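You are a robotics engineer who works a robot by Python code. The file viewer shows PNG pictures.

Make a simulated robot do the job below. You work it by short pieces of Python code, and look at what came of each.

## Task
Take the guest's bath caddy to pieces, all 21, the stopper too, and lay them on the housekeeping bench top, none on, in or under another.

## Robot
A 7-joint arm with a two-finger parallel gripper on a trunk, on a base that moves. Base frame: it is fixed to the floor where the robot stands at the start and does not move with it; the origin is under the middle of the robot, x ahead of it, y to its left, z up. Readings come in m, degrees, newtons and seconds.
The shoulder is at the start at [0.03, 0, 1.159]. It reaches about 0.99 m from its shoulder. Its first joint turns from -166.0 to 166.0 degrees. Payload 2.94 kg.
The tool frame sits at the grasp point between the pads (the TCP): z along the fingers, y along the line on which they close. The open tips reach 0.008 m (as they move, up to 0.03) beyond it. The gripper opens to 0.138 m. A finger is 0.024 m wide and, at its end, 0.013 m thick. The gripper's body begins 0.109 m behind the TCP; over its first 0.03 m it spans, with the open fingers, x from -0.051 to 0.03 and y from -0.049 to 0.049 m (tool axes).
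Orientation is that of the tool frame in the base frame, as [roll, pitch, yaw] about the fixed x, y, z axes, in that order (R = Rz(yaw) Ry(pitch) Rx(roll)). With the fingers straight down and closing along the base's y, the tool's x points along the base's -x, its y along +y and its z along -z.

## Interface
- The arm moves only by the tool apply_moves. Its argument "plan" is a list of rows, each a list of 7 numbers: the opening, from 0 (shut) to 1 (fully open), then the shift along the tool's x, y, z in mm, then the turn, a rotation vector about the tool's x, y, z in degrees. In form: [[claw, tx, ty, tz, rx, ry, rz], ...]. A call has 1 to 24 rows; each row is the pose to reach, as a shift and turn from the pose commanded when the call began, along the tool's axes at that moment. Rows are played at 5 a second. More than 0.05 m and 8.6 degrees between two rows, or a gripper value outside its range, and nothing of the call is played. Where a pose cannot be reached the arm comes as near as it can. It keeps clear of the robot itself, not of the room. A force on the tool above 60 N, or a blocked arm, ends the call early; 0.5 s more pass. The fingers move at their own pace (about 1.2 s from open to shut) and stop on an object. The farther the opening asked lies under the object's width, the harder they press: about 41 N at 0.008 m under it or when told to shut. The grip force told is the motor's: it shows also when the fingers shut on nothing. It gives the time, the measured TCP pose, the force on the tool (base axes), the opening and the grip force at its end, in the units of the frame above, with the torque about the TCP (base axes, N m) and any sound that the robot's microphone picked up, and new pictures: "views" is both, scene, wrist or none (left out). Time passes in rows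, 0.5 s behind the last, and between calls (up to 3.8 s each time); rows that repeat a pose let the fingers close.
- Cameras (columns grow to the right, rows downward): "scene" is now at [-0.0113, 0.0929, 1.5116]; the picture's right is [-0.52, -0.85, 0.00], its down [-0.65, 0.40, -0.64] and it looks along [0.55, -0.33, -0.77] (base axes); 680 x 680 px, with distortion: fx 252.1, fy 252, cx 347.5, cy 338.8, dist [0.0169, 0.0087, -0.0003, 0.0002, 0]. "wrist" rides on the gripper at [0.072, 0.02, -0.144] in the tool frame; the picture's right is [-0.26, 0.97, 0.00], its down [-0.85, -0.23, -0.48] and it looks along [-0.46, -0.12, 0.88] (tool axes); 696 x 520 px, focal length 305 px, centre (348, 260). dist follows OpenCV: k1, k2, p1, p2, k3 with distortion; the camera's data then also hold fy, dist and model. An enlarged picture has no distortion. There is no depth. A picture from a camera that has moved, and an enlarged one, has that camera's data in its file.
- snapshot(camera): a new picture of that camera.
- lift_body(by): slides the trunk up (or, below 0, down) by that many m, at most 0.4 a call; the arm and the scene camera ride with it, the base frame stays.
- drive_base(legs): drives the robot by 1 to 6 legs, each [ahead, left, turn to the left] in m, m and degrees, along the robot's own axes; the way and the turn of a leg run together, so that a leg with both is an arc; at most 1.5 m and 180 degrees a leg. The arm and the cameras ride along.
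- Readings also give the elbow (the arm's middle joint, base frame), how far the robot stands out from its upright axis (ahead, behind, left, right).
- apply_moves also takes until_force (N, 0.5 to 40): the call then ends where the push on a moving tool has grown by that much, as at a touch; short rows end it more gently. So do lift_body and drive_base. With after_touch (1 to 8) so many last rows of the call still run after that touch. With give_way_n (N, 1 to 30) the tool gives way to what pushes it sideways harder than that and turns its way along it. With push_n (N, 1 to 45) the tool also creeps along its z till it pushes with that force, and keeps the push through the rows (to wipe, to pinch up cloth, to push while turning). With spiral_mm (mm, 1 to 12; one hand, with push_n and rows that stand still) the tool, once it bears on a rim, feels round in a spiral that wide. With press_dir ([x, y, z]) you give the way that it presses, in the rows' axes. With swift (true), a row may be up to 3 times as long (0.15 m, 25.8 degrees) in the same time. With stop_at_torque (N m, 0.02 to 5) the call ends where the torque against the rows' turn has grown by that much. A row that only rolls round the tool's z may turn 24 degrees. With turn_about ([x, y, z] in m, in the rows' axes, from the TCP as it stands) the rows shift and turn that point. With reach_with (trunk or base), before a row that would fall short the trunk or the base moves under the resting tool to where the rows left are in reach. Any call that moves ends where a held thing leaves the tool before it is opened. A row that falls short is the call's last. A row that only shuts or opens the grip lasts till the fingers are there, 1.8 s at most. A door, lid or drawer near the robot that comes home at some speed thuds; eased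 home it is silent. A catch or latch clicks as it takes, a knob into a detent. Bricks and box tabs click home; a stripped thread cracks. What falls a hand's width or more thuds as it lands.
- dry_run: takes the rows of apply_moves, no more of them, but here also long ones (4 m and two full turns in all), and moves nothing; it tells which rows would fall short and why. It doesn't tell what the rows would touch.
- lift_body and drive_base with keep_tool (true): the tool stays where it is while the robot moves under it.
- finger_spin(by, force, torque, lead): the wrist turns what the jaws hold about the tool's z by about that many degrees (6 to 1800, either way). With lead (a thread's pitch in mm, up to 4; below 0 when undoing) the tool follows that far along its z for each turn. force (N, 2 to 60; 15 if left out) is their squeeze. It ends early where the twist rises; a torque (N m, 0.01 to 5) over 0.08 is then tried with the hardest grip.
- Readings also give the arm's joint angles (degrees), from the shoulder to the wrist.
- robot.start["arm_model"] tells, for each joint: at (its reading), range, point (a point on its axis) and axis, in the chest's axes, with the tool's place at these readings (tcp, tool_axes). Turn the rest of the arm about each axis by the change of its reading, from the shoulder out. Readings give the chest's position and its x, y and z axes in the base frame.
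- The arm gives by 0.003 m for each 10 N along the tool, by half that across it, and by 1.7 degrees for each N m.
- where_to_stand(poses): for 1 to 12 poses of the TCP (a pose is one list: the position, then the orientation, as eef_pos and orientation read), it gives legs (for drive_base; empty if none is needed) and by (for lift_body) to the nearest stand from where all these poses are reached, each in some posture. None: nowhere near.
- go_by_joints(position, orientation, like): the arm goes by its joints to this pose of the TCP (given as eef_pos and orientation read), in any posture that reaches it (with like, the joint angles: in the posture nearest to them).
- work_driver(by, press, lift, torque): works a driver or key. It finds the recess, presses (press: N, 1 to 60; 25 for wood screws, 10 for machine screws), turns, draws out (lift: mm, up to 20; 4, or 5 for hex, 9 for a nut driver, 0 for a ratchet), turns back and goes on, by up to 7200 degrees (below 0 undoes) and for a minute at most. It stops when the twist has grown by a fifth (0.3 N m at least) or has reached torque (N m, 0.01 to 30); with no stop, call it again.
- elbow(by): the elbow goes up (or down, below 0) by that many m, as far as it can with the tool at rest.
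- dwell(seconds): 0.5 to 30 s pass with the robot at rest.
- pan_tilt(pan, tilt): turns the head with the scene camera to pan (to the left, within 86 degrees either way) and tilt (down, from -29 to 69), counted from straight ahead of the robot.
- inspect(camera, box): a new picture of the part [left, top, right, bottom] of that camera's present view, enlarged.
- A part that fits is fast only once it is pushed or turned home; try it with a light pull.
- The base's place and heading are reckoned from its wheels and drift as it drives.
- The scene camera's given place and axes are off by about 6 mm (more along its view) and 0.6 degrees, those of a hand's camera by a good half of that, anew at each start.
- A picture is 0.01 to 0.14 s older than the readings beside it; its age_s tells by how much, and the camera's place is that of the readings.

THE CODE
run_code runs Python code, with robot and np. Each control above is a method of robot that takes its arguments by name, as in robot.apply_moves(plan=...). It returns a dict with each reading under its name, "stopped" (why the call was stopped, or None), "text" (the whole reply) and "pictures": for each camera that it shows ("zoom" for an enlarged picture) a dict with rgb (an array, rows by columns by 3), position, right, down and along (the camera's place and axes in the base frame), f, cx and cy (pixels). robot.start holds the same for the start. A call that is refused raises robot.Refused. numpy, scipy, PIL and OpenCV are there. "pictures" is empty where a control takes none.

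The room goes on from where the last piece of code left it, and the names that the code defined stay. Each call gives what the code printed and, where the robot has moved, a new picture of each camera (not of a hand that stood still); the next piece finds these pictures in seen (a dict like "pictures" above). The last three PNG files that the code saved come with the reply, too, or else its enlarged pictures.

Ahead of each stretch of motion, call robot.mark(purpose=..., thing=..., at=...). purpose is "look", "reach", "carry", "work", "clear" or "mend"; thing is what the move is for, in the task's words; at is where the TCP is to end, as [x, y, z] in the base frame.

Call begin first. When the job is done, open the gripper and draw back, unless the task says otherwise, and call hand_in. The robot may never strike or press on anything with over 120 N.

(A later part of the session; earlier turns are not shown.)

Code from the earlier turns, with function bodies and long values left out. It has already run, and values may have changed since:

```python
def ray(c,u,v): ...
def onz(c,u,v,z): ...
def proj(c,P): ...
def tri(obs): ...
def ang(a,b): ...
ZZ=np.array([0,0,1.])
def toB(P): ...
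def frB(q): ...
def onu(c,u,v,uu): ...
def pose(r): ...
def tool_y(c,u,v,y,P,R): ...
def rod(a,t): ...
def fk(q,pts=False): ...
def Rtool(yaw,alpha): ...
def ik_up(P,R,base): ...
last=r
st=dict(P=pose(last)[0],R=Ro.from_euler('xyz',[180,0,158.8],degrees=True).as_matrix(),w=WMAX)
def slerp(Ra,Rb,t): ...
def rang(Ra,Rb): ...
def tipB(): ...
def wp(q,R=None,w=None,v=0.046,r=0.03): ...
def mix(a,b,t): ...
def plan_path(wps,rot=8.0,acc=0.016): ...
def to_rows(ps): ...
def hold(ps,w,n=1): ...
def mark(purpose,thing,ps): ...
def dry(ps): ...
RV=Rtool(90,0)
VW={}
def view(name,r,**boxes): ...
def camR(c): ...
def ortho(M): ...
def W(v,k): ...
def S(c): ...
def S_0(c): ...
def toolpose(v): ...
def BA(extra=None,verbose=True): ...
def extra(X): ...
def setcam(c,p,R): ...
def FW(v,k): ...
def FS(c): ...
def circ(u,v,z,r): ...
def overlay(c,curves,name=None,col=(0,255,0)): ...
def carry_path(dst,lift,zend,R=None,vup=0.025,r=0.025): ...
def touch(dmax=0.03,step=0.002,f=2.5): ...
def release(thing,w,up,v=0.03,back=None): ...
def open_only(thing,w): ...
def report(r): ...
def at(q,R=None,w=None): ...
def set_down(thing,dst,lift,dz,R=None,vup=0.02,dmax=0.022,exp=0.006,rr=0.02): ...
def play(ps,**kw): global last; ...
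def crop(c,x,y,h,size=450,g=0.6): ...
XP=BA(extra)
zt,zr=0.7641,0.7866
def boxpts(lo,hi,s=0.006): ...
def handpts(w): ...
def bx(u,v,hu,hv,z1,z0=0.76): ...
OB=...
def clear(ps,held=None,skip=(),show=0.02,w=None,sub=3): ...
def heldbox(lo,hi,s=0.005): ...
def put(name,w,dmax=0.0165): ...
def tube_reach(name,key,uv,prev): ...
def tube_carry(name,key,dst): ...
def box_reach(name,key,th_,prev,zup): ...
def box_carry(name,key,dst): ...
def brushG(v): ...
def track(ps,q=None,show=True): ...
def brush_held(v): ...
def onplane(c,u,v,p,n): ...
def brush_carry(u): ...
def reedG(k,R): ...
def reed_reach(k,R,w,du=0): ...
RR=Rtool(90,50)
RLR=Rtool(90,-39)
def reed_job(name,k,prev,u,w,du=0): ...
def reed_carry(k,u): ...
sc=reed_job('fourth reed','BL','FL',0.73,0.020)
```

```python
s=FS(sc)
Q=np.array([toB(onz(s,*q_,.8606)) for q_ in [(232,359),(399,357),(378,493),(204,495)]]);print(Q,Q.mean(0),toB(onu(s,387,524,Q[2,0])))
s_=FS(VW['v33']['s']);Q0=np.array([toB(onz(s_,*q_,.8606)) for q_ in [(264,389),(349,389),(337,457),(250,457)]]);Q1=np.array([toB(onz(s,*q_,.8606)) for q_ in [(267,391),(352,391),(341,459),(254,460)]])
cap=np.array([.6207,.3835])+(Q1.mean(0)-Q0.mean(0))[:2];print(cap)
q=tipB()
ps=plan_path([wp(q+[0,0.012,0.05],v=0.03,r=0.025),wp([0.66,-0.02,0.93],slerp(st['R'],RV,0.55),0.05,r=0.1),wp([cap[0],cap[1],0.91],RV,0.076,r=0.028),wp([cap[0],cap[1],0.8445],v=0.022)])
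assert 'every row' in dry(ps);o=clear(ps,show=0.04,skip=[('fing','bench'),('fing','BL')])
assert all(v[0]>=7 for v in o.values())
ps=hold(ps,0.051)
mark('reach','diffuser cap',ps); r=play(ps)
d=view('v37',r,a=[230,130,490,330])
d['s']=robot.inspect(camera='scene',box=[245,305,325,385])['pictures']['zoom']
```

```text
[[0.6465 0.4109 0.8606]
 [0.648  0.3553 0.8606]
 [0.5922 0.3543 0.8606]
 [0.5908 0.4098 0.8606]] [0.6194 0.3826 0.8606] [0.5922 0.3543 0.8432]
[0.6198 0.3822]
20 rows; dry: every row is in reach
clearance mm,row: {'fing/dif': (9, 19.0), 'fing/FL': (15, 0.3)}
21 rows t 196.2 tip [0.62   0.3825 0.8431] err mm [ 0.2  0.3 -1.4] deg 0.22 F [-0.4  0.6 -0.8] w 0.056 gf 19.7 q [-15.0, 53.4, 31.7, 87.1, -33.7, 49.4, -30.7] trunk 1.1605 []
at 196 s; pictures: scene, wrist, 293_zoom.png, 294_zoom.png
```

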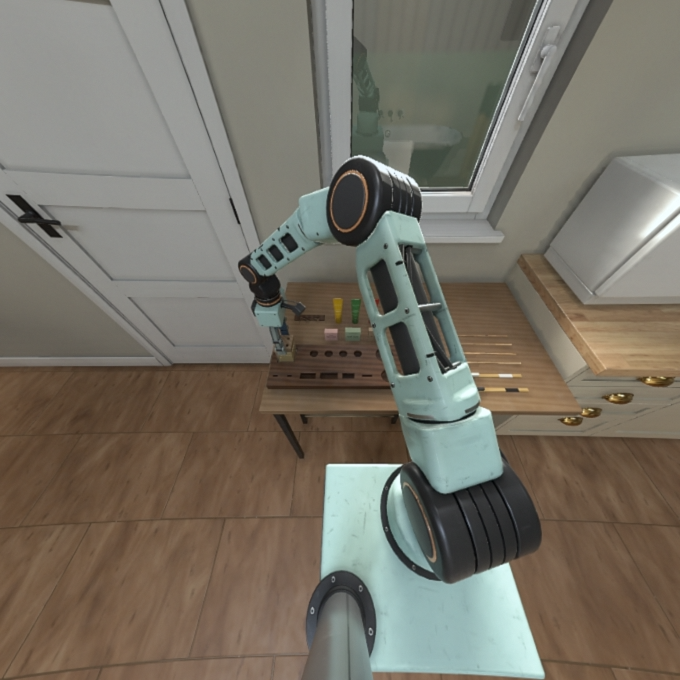

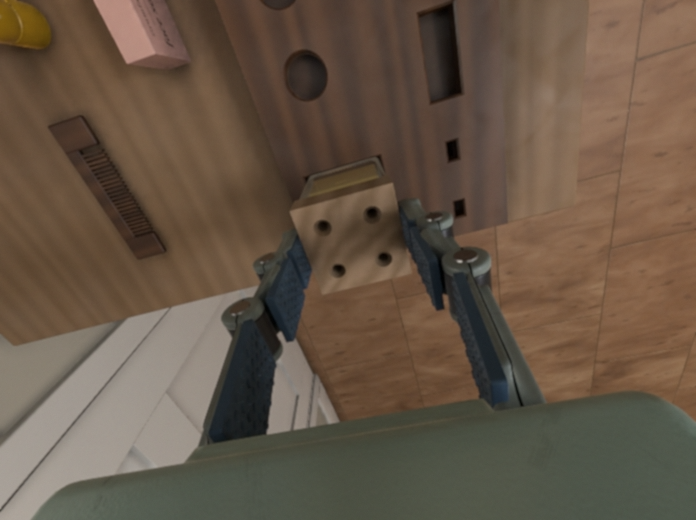

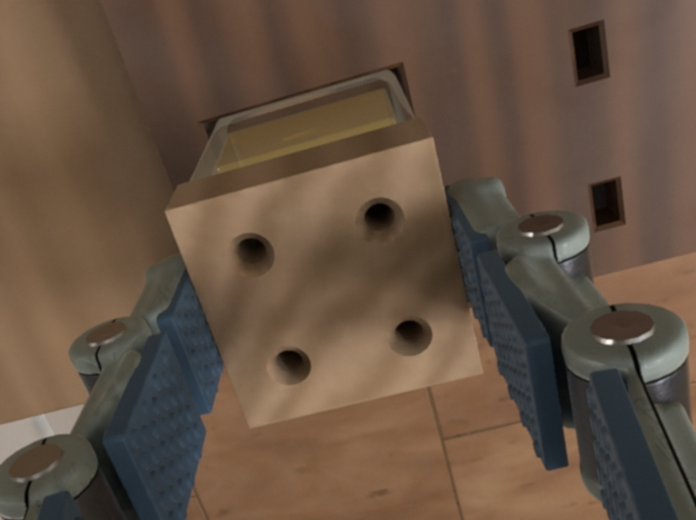

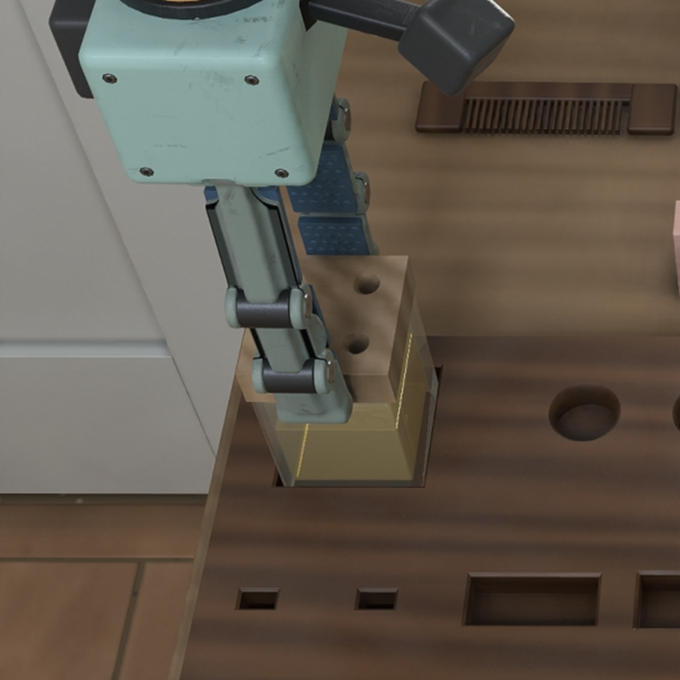

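```python
q=tipB();zcap=q[2]
ps=plan_path([wp(q+[0,0,0.009],v=0.005)])
mark('work','diffuser cap',ps); r=play(ps)
d=view('v38',r,a=[230,130,490,330])
d['s']=robot.inspect(camera='scene',box=[245,305,325,385])['pictures']['zoom']
```

```text
2 rows t 197.0 tip [0.6206 0.3834 0.8526] err mm [ 0.8  1.1 -0.5] deg 0.14 F [ 0.2 -0.   0.8] w 0.056 gf 20.2 q [-14.8, 52.5, 32.1, 87.1, -33.2, 50.2, -31.0] trunk 1.1605 []
at 197 s; pictures: scene, wrist, 298_zoom.png, 299_zoom.png
```

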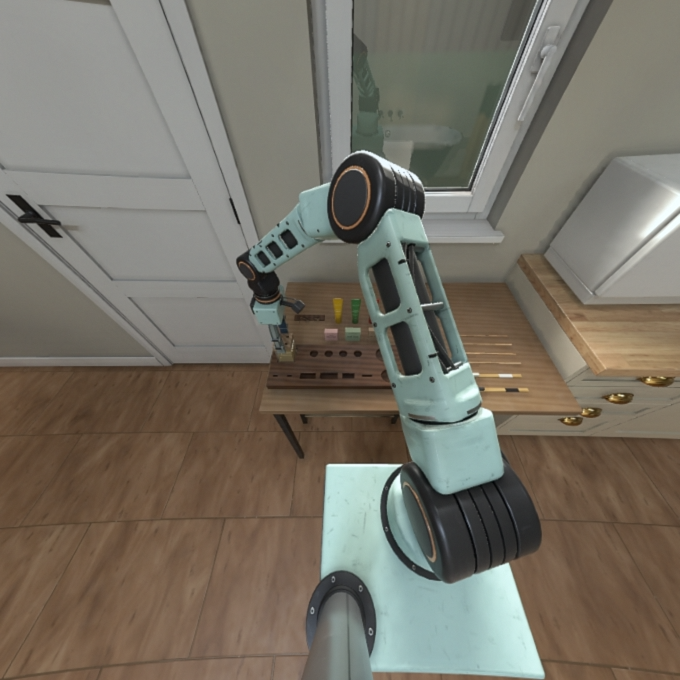

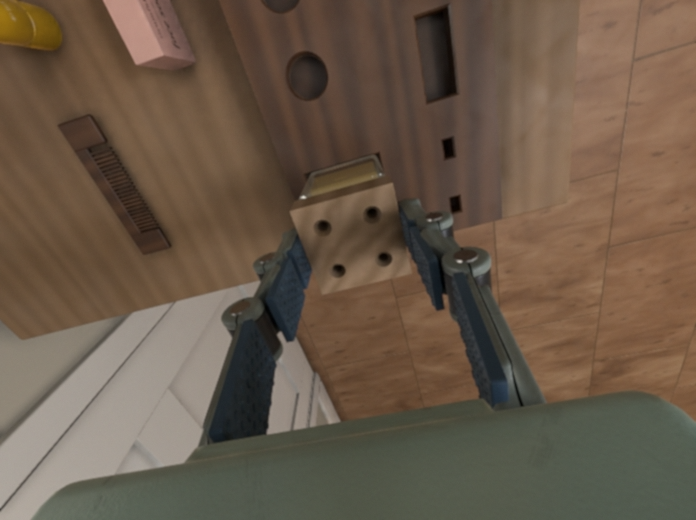

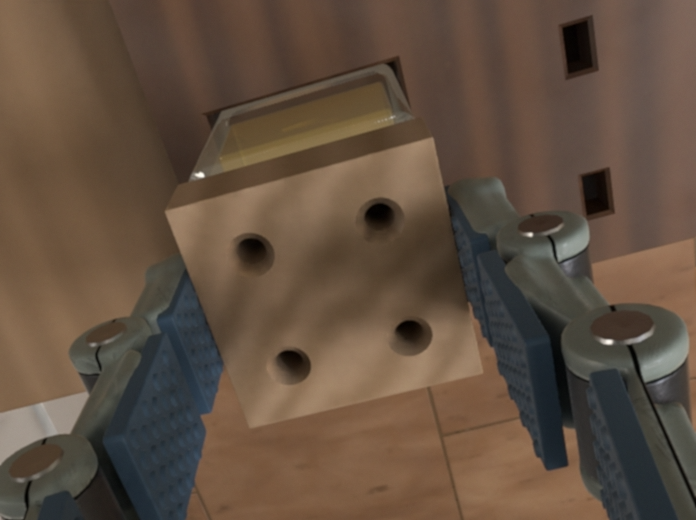

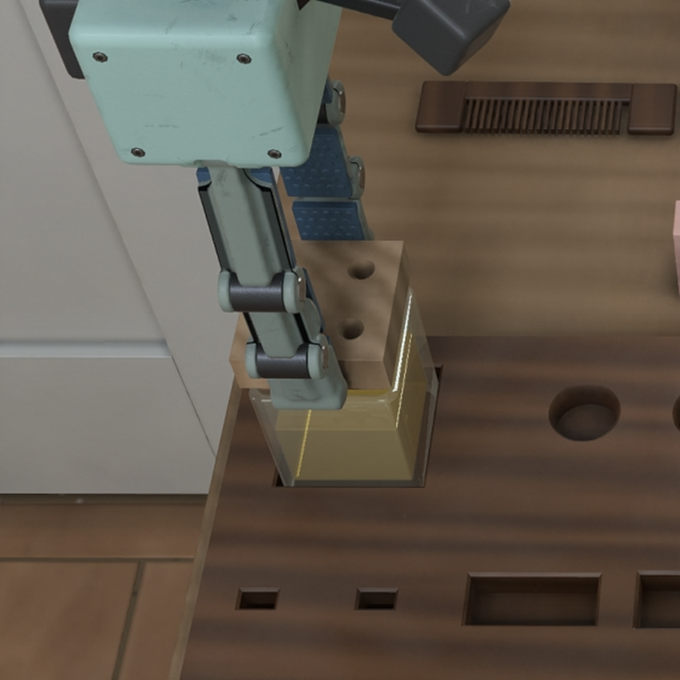

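```python
OB['dif']=bx(.6207,.3834,.028,.028,.843)
q=tipB();held=heldbox([q[0]-.028,q[1]-.028,q[2]-0.01],[q[0]+.028,q[1]+.028,q[2]+0.017])
ps=plan_path([wp(q+[0,0,0.03],v=0.018,r=0.014),wp([0.732,0.389,q[2]+0.028],r=0.03),wp([0.732,0.389,0.777],v=0.028)])
assert 'every row' in dry(ps);o=clear(ps,held,show=0.03,w=.056)
robot.mark(purpose='carry',thing='diffuser cap',at=[float(x) for x in ps[-1][0]-ZZ*0.008]); r=play(ps);assert not r['stopped']
put('diffuser cap',0.074,0.0195)
OB['cap']=bx(.732,.389,.028,.028,.79)
d=view('v39',last,a=[400,90,680,300])
d['s']=robot.inspect(camera='scene',box=[250,305,320,375])['pictures']['zoom']
```

```text
9 rows; dry: every row is in reach
clearance mm,row: {'fing/bench': (13, 9.0), 'fing/tray': (23, 8.3), 'fing/dif': (14, 0.3), 'fing/comb': (28, 9.0), 'held/bench': (3, 9.0), 'held/dif': (4, 0.3)}
9 rows t 199.3 tip [0.7332 0.3874 0.7762] err mm [ 1.2 -1.6 -0.8] deg 0.2 F [ 0.3  0.  -0.4] w 0.056 gf 19.8 q [-17.2, 73.9, 30.8, 54.2, -34.8, 59.5, -43.5] trunk 1.1606 []
13 rows t 201.3 tip [0.7321 0.3888 0.7679] err mm [-0.1  0.2 10.6] deg 0.14 F [-0.4  0.1 -0.1] w 0.056 gf 19.5 q [-17.4, 74.9, 30.6, 53.6, -34.8, 59.1, -43.6] trunk 1.1606 ['stopped in row 8: the force on the tool changed by as much as was asked; the commanded pose now lies on the ro']
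1 rows t 202.1 tip [0.732  0.3889 0.7679] err mm [-0.2  0.2  0. ] deg 0.17 F [-1.  -0.3  0. ] w 0.0744 gf 0.0 q [-17.4, 74.9, 30.6, 53.6, -34.8, 59.1, -43.6] trunk 1.1606 ['mean force: [0.12, 0.08, -0.08]']
at 202 s; pictures: scene, wrist, 306_zoom.png, 307_zoom.png
```

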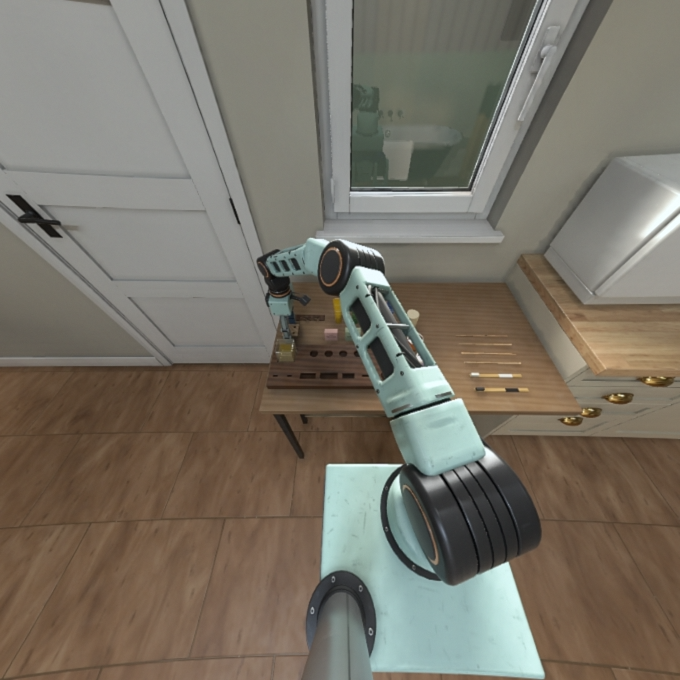

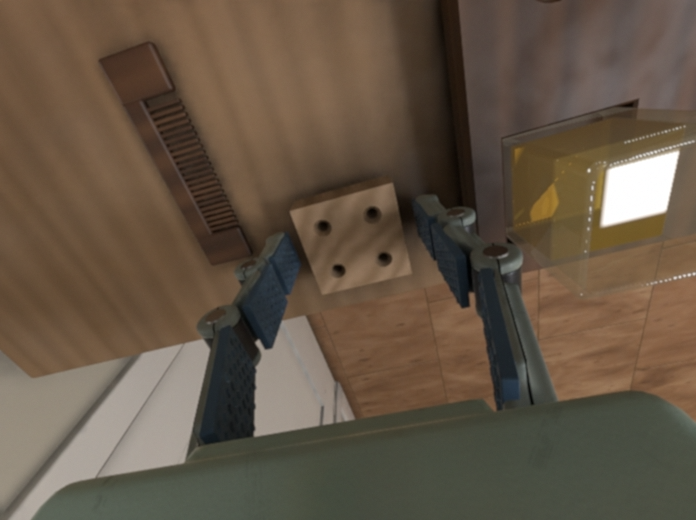

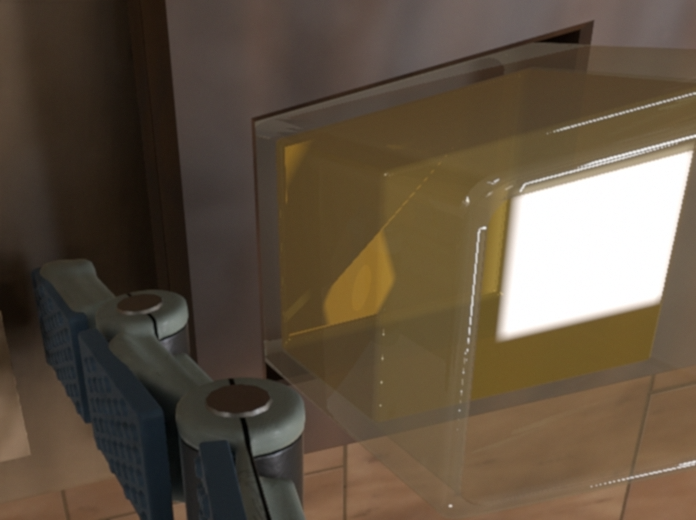

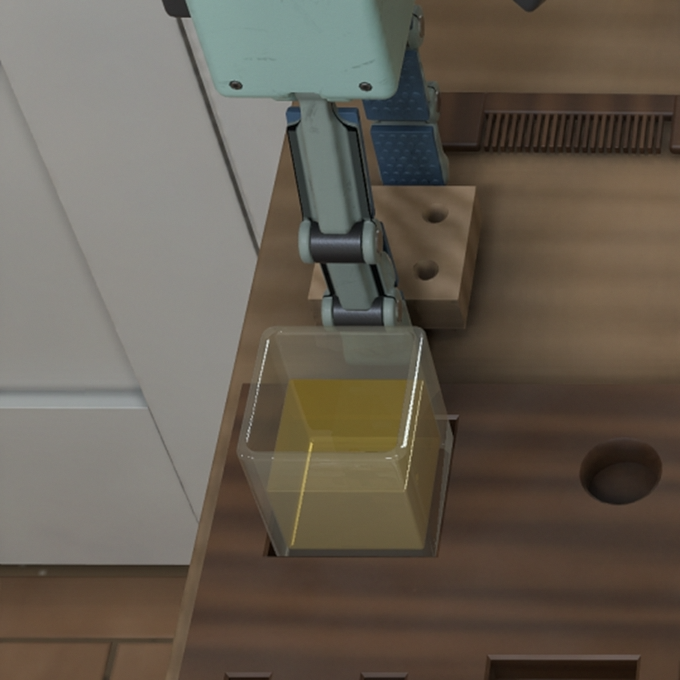

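```python
q=tipB();bt=[.6207,.3834]
ps=plan_path([wp([q[0],q[1],0.882],v=0.035,r=0.024),wp([bt[0],bt[1],0.882],RV,0.076,r=0.022),wp([bt[0],bt[1],0.812],v=0.025)])
assert 'every row' in dry(ps);o=clear(ps,show=0.03,skip=[('fing','bench')])
assert all(v[0]>=6 for v in o.values())
ps=hold(ps,0.0495)
mark('reach','diffuser bottle',ps); r=play(ps)
d=view('v40',r,a=[230,130,490,330])
```

```text
9 rows; dry: every row is in reach
clearance mm,row: {'fing/tray': (14, 0.3), 'fing/dif': (10, 7.7), 'fing/comb': (18, 0.3), 'fing/cap': (9, 0.3)}
10 rows t 205.6 tip [0.6192 0.3833 0.8132] err mm [-1.4 -0.1  1.2] deg 0.22 F [ 0.1 -0.5  0.7] w 0.0561 gf 24.2 q [-16.1, 56.5, 30.3, 86.4, -35.1, 46.9, -29.8] trunk 1.1604 []
at 206 s; pictures: scene, wrist, 312_zoom.png
```

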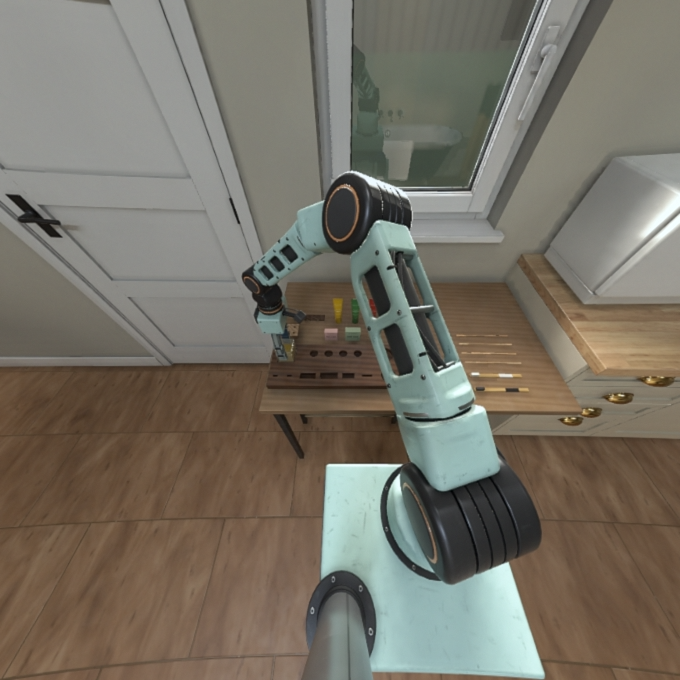

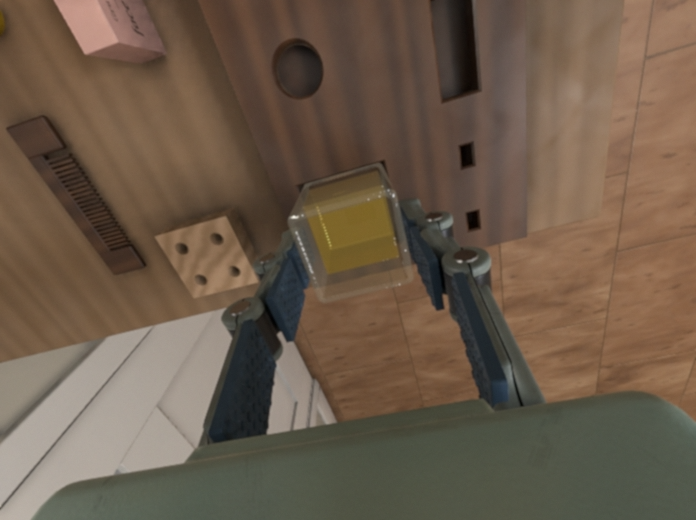

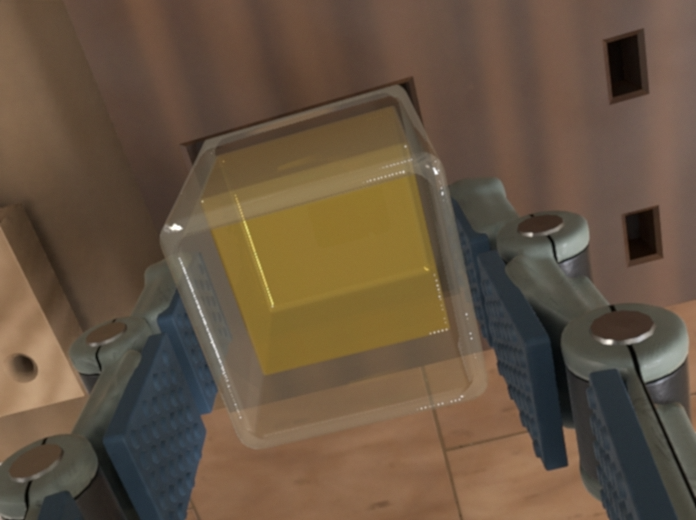

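```python
q=tipB();held=heldbox([q[0]-.028,q[1]-.028,.774],[q[0]+.028,q[1]+.028,.843])
ps=plan_path([wp(q+[0,0,0.044],v=0.016,r=0.018),wp([0.730,0.312,q[2]+0.044],v=0.025,r=0.022),wp([0.730,0.312,q[2]-0.006],v=0.018)],acc=0.007)
assert 'every row' in dry(ps);o=clear(ps,held,show=0.03,w=.056,skip=['dif',('held','tray'),('held','bench')])
assert all(v[0]>=10 for v in o.values())
robot.mark(purpose='carry',thing='diffuser bottle',at=[float(x) for x in ps[-1][0]-ZZ*0.006]); r=play(ps);assert not r['stopped'] and r['width']>0.054
put('diffuser bottle',0.076,0.015)
OB['dif']=bx(.73,.312,.028,.028,.832)
q=tipB()
ps=plan_path([wp([q[0],q[1],0.89],v=0.03,r=0.035),wp([0.60,0.20,1.02],w=0.09)])
assert 'every row' in dry(ps);o=clear(ps,show=0.04)
assert all(v[0]>=7 for v in o.values())
mark('clear','diffuser bottle',ps); r=play(ps)
f1=robot.inspect(camera='scene',box=[255,275,445,420])['pictures']['zoom']
f2=robot.inspect(camera='scene',box=[390,290,560,420])['pictures']['zoom']
```

```text
11 rows; dry: every row is in reach
clearance mm,row: {'fing/tray': (29, 11.0), 'held/s1': (22, 9.0), 'held/cap': (21, 9.3)}
11 rows t 208.2 tip [0.7285 0.3108 0.805 ] err mm [-1.6 -1.1 -1.3] deg 0.17 F [-0.3  0.2 -1.5] w 0.0561 gf 24.1 q [-8.3, 64.3, 29.8, 69.8, -33.7, 54.1, -46.0] trunk 1.1604 []
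10 rows t 210.0 tip [0.7309 0.3131 0.7998] err mm [1.2 1.4 8.8] deg 0.14 F [-0.9 -0.1 -2.5] w 0.0561 gf 24.7 q [-8.4, 64.9, 29.6, 69.6, -33.7, 53.7, -46.0] trunk 1.1604 ['stopped in row 6: the force on the tool changed by as much as was asked; the commanded pose now lies on the ro']
1 rows t 210.5 tip [0.7311 0.3131 0.8   ] err mm [1.5 1.4 0.2] deg 0.14 F [-0.7 -0.1  0.8] w 0.0762 gf 0.0 q [-8.4, 64.9, 29.6, 69.5, -33.7, 53.8, -46.0] trunk 1.1604 ['mean force: [0.23, -0.01, -1.17]']
9 rows; dry: every row is in reach
clearance mm,row: {'fing/tray': (21, 0.3), 'fing/s1': (40, 0.3), 'fing/dif': (10, 0.3)}
9 rows t 212.8 tip [0.6016 0.2002 1.0212] err mm [1.5 0.3 1.2] deg 0.17 F [ 0.4  0.3 -0.2] w 0.0891 gf 0.1 q [14.0, 23.4, 40.8, 104.9, -17.9, 58.2, -55.5] trunk 1.1604 []
at 213 s; pictures: scene, wrist, 320_zoom.png, 321_zoom.png
```

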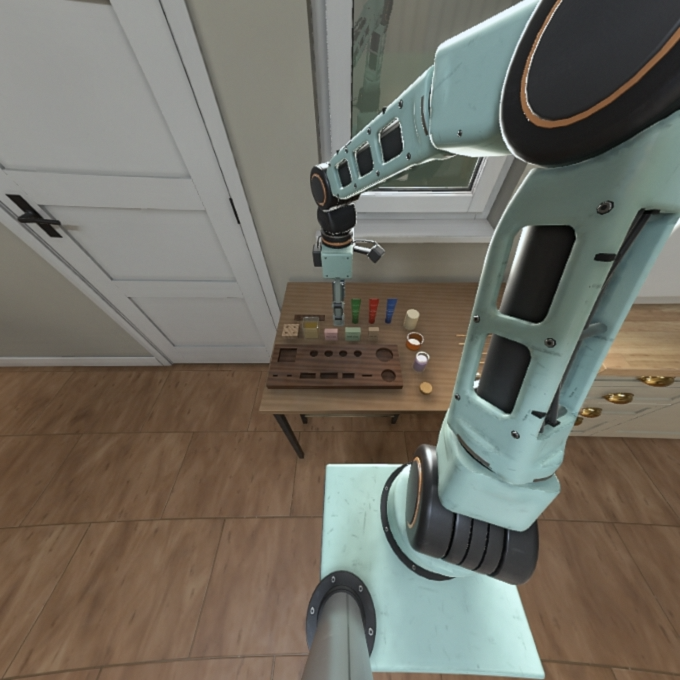

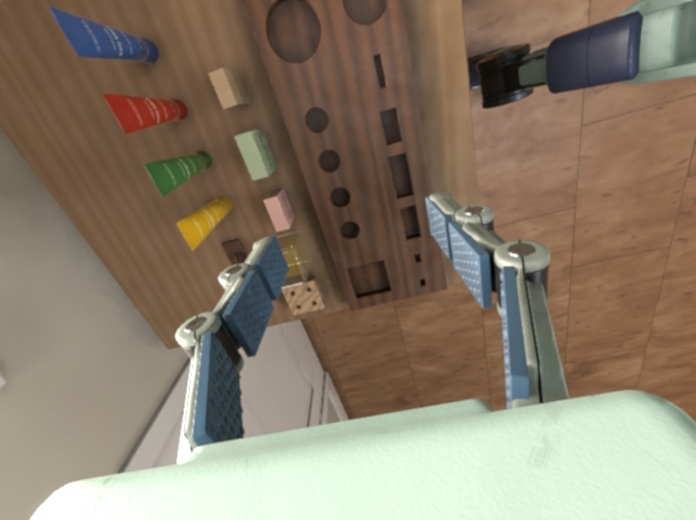

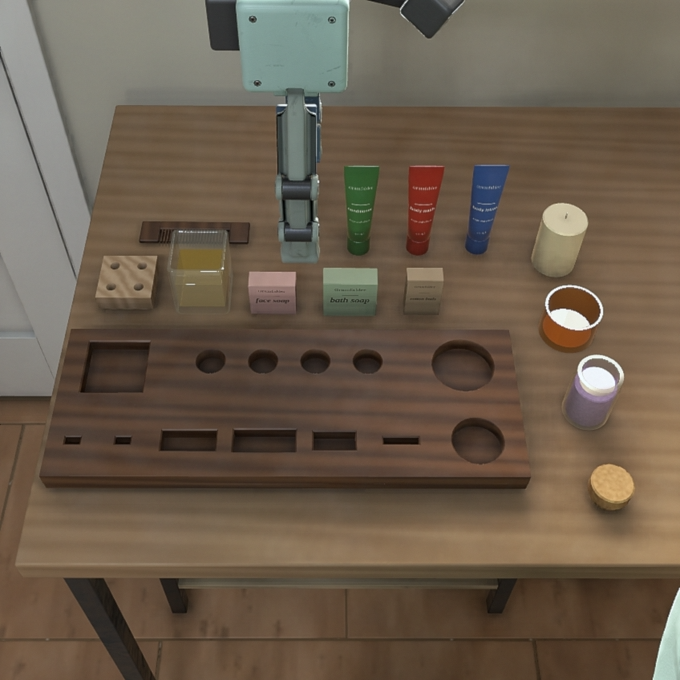

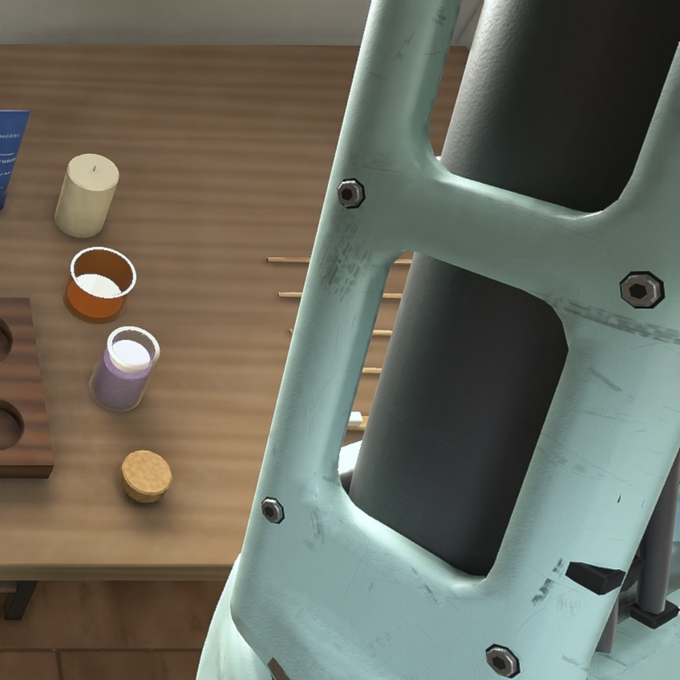

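```python
f3=robot.inspect(camera='wrist',box=[220,0,470,320])['pictures']['zoom']
f4=robot.inspect(camera='scene',box=[375,305,470,400])['pictures']['zoom']
s=FS(f1);print(toB(onz(s,531,477,zr)),toB(onz(s,41,477,zr)),toB(XP['trf']),toB(XP['tlf']))
```

```text
[0.507  0.0025 0.7866] [0.5026 0.4303 0.7866] [0.5072 0.0023 0.7865] [0.5035 0.4319 0.7866]
at 213 s; pictures: 323_zoom.png, 324_zoom.png
```

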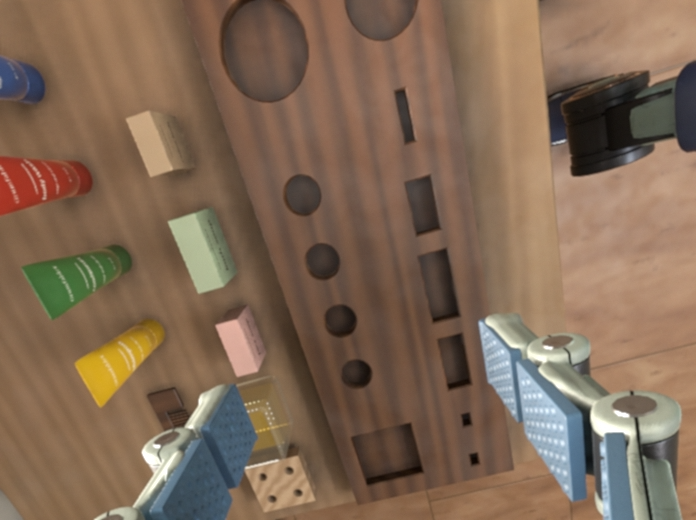

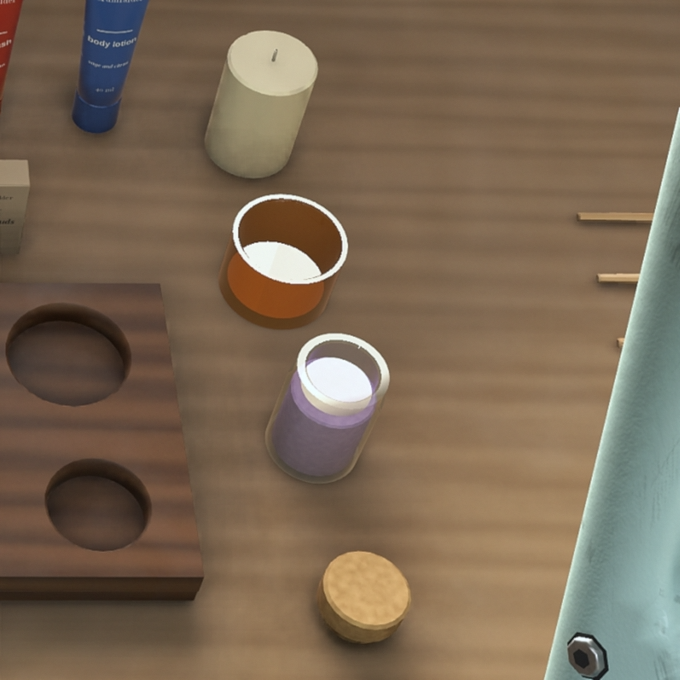

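Request:
hand_in()

```text
Handed in.
```

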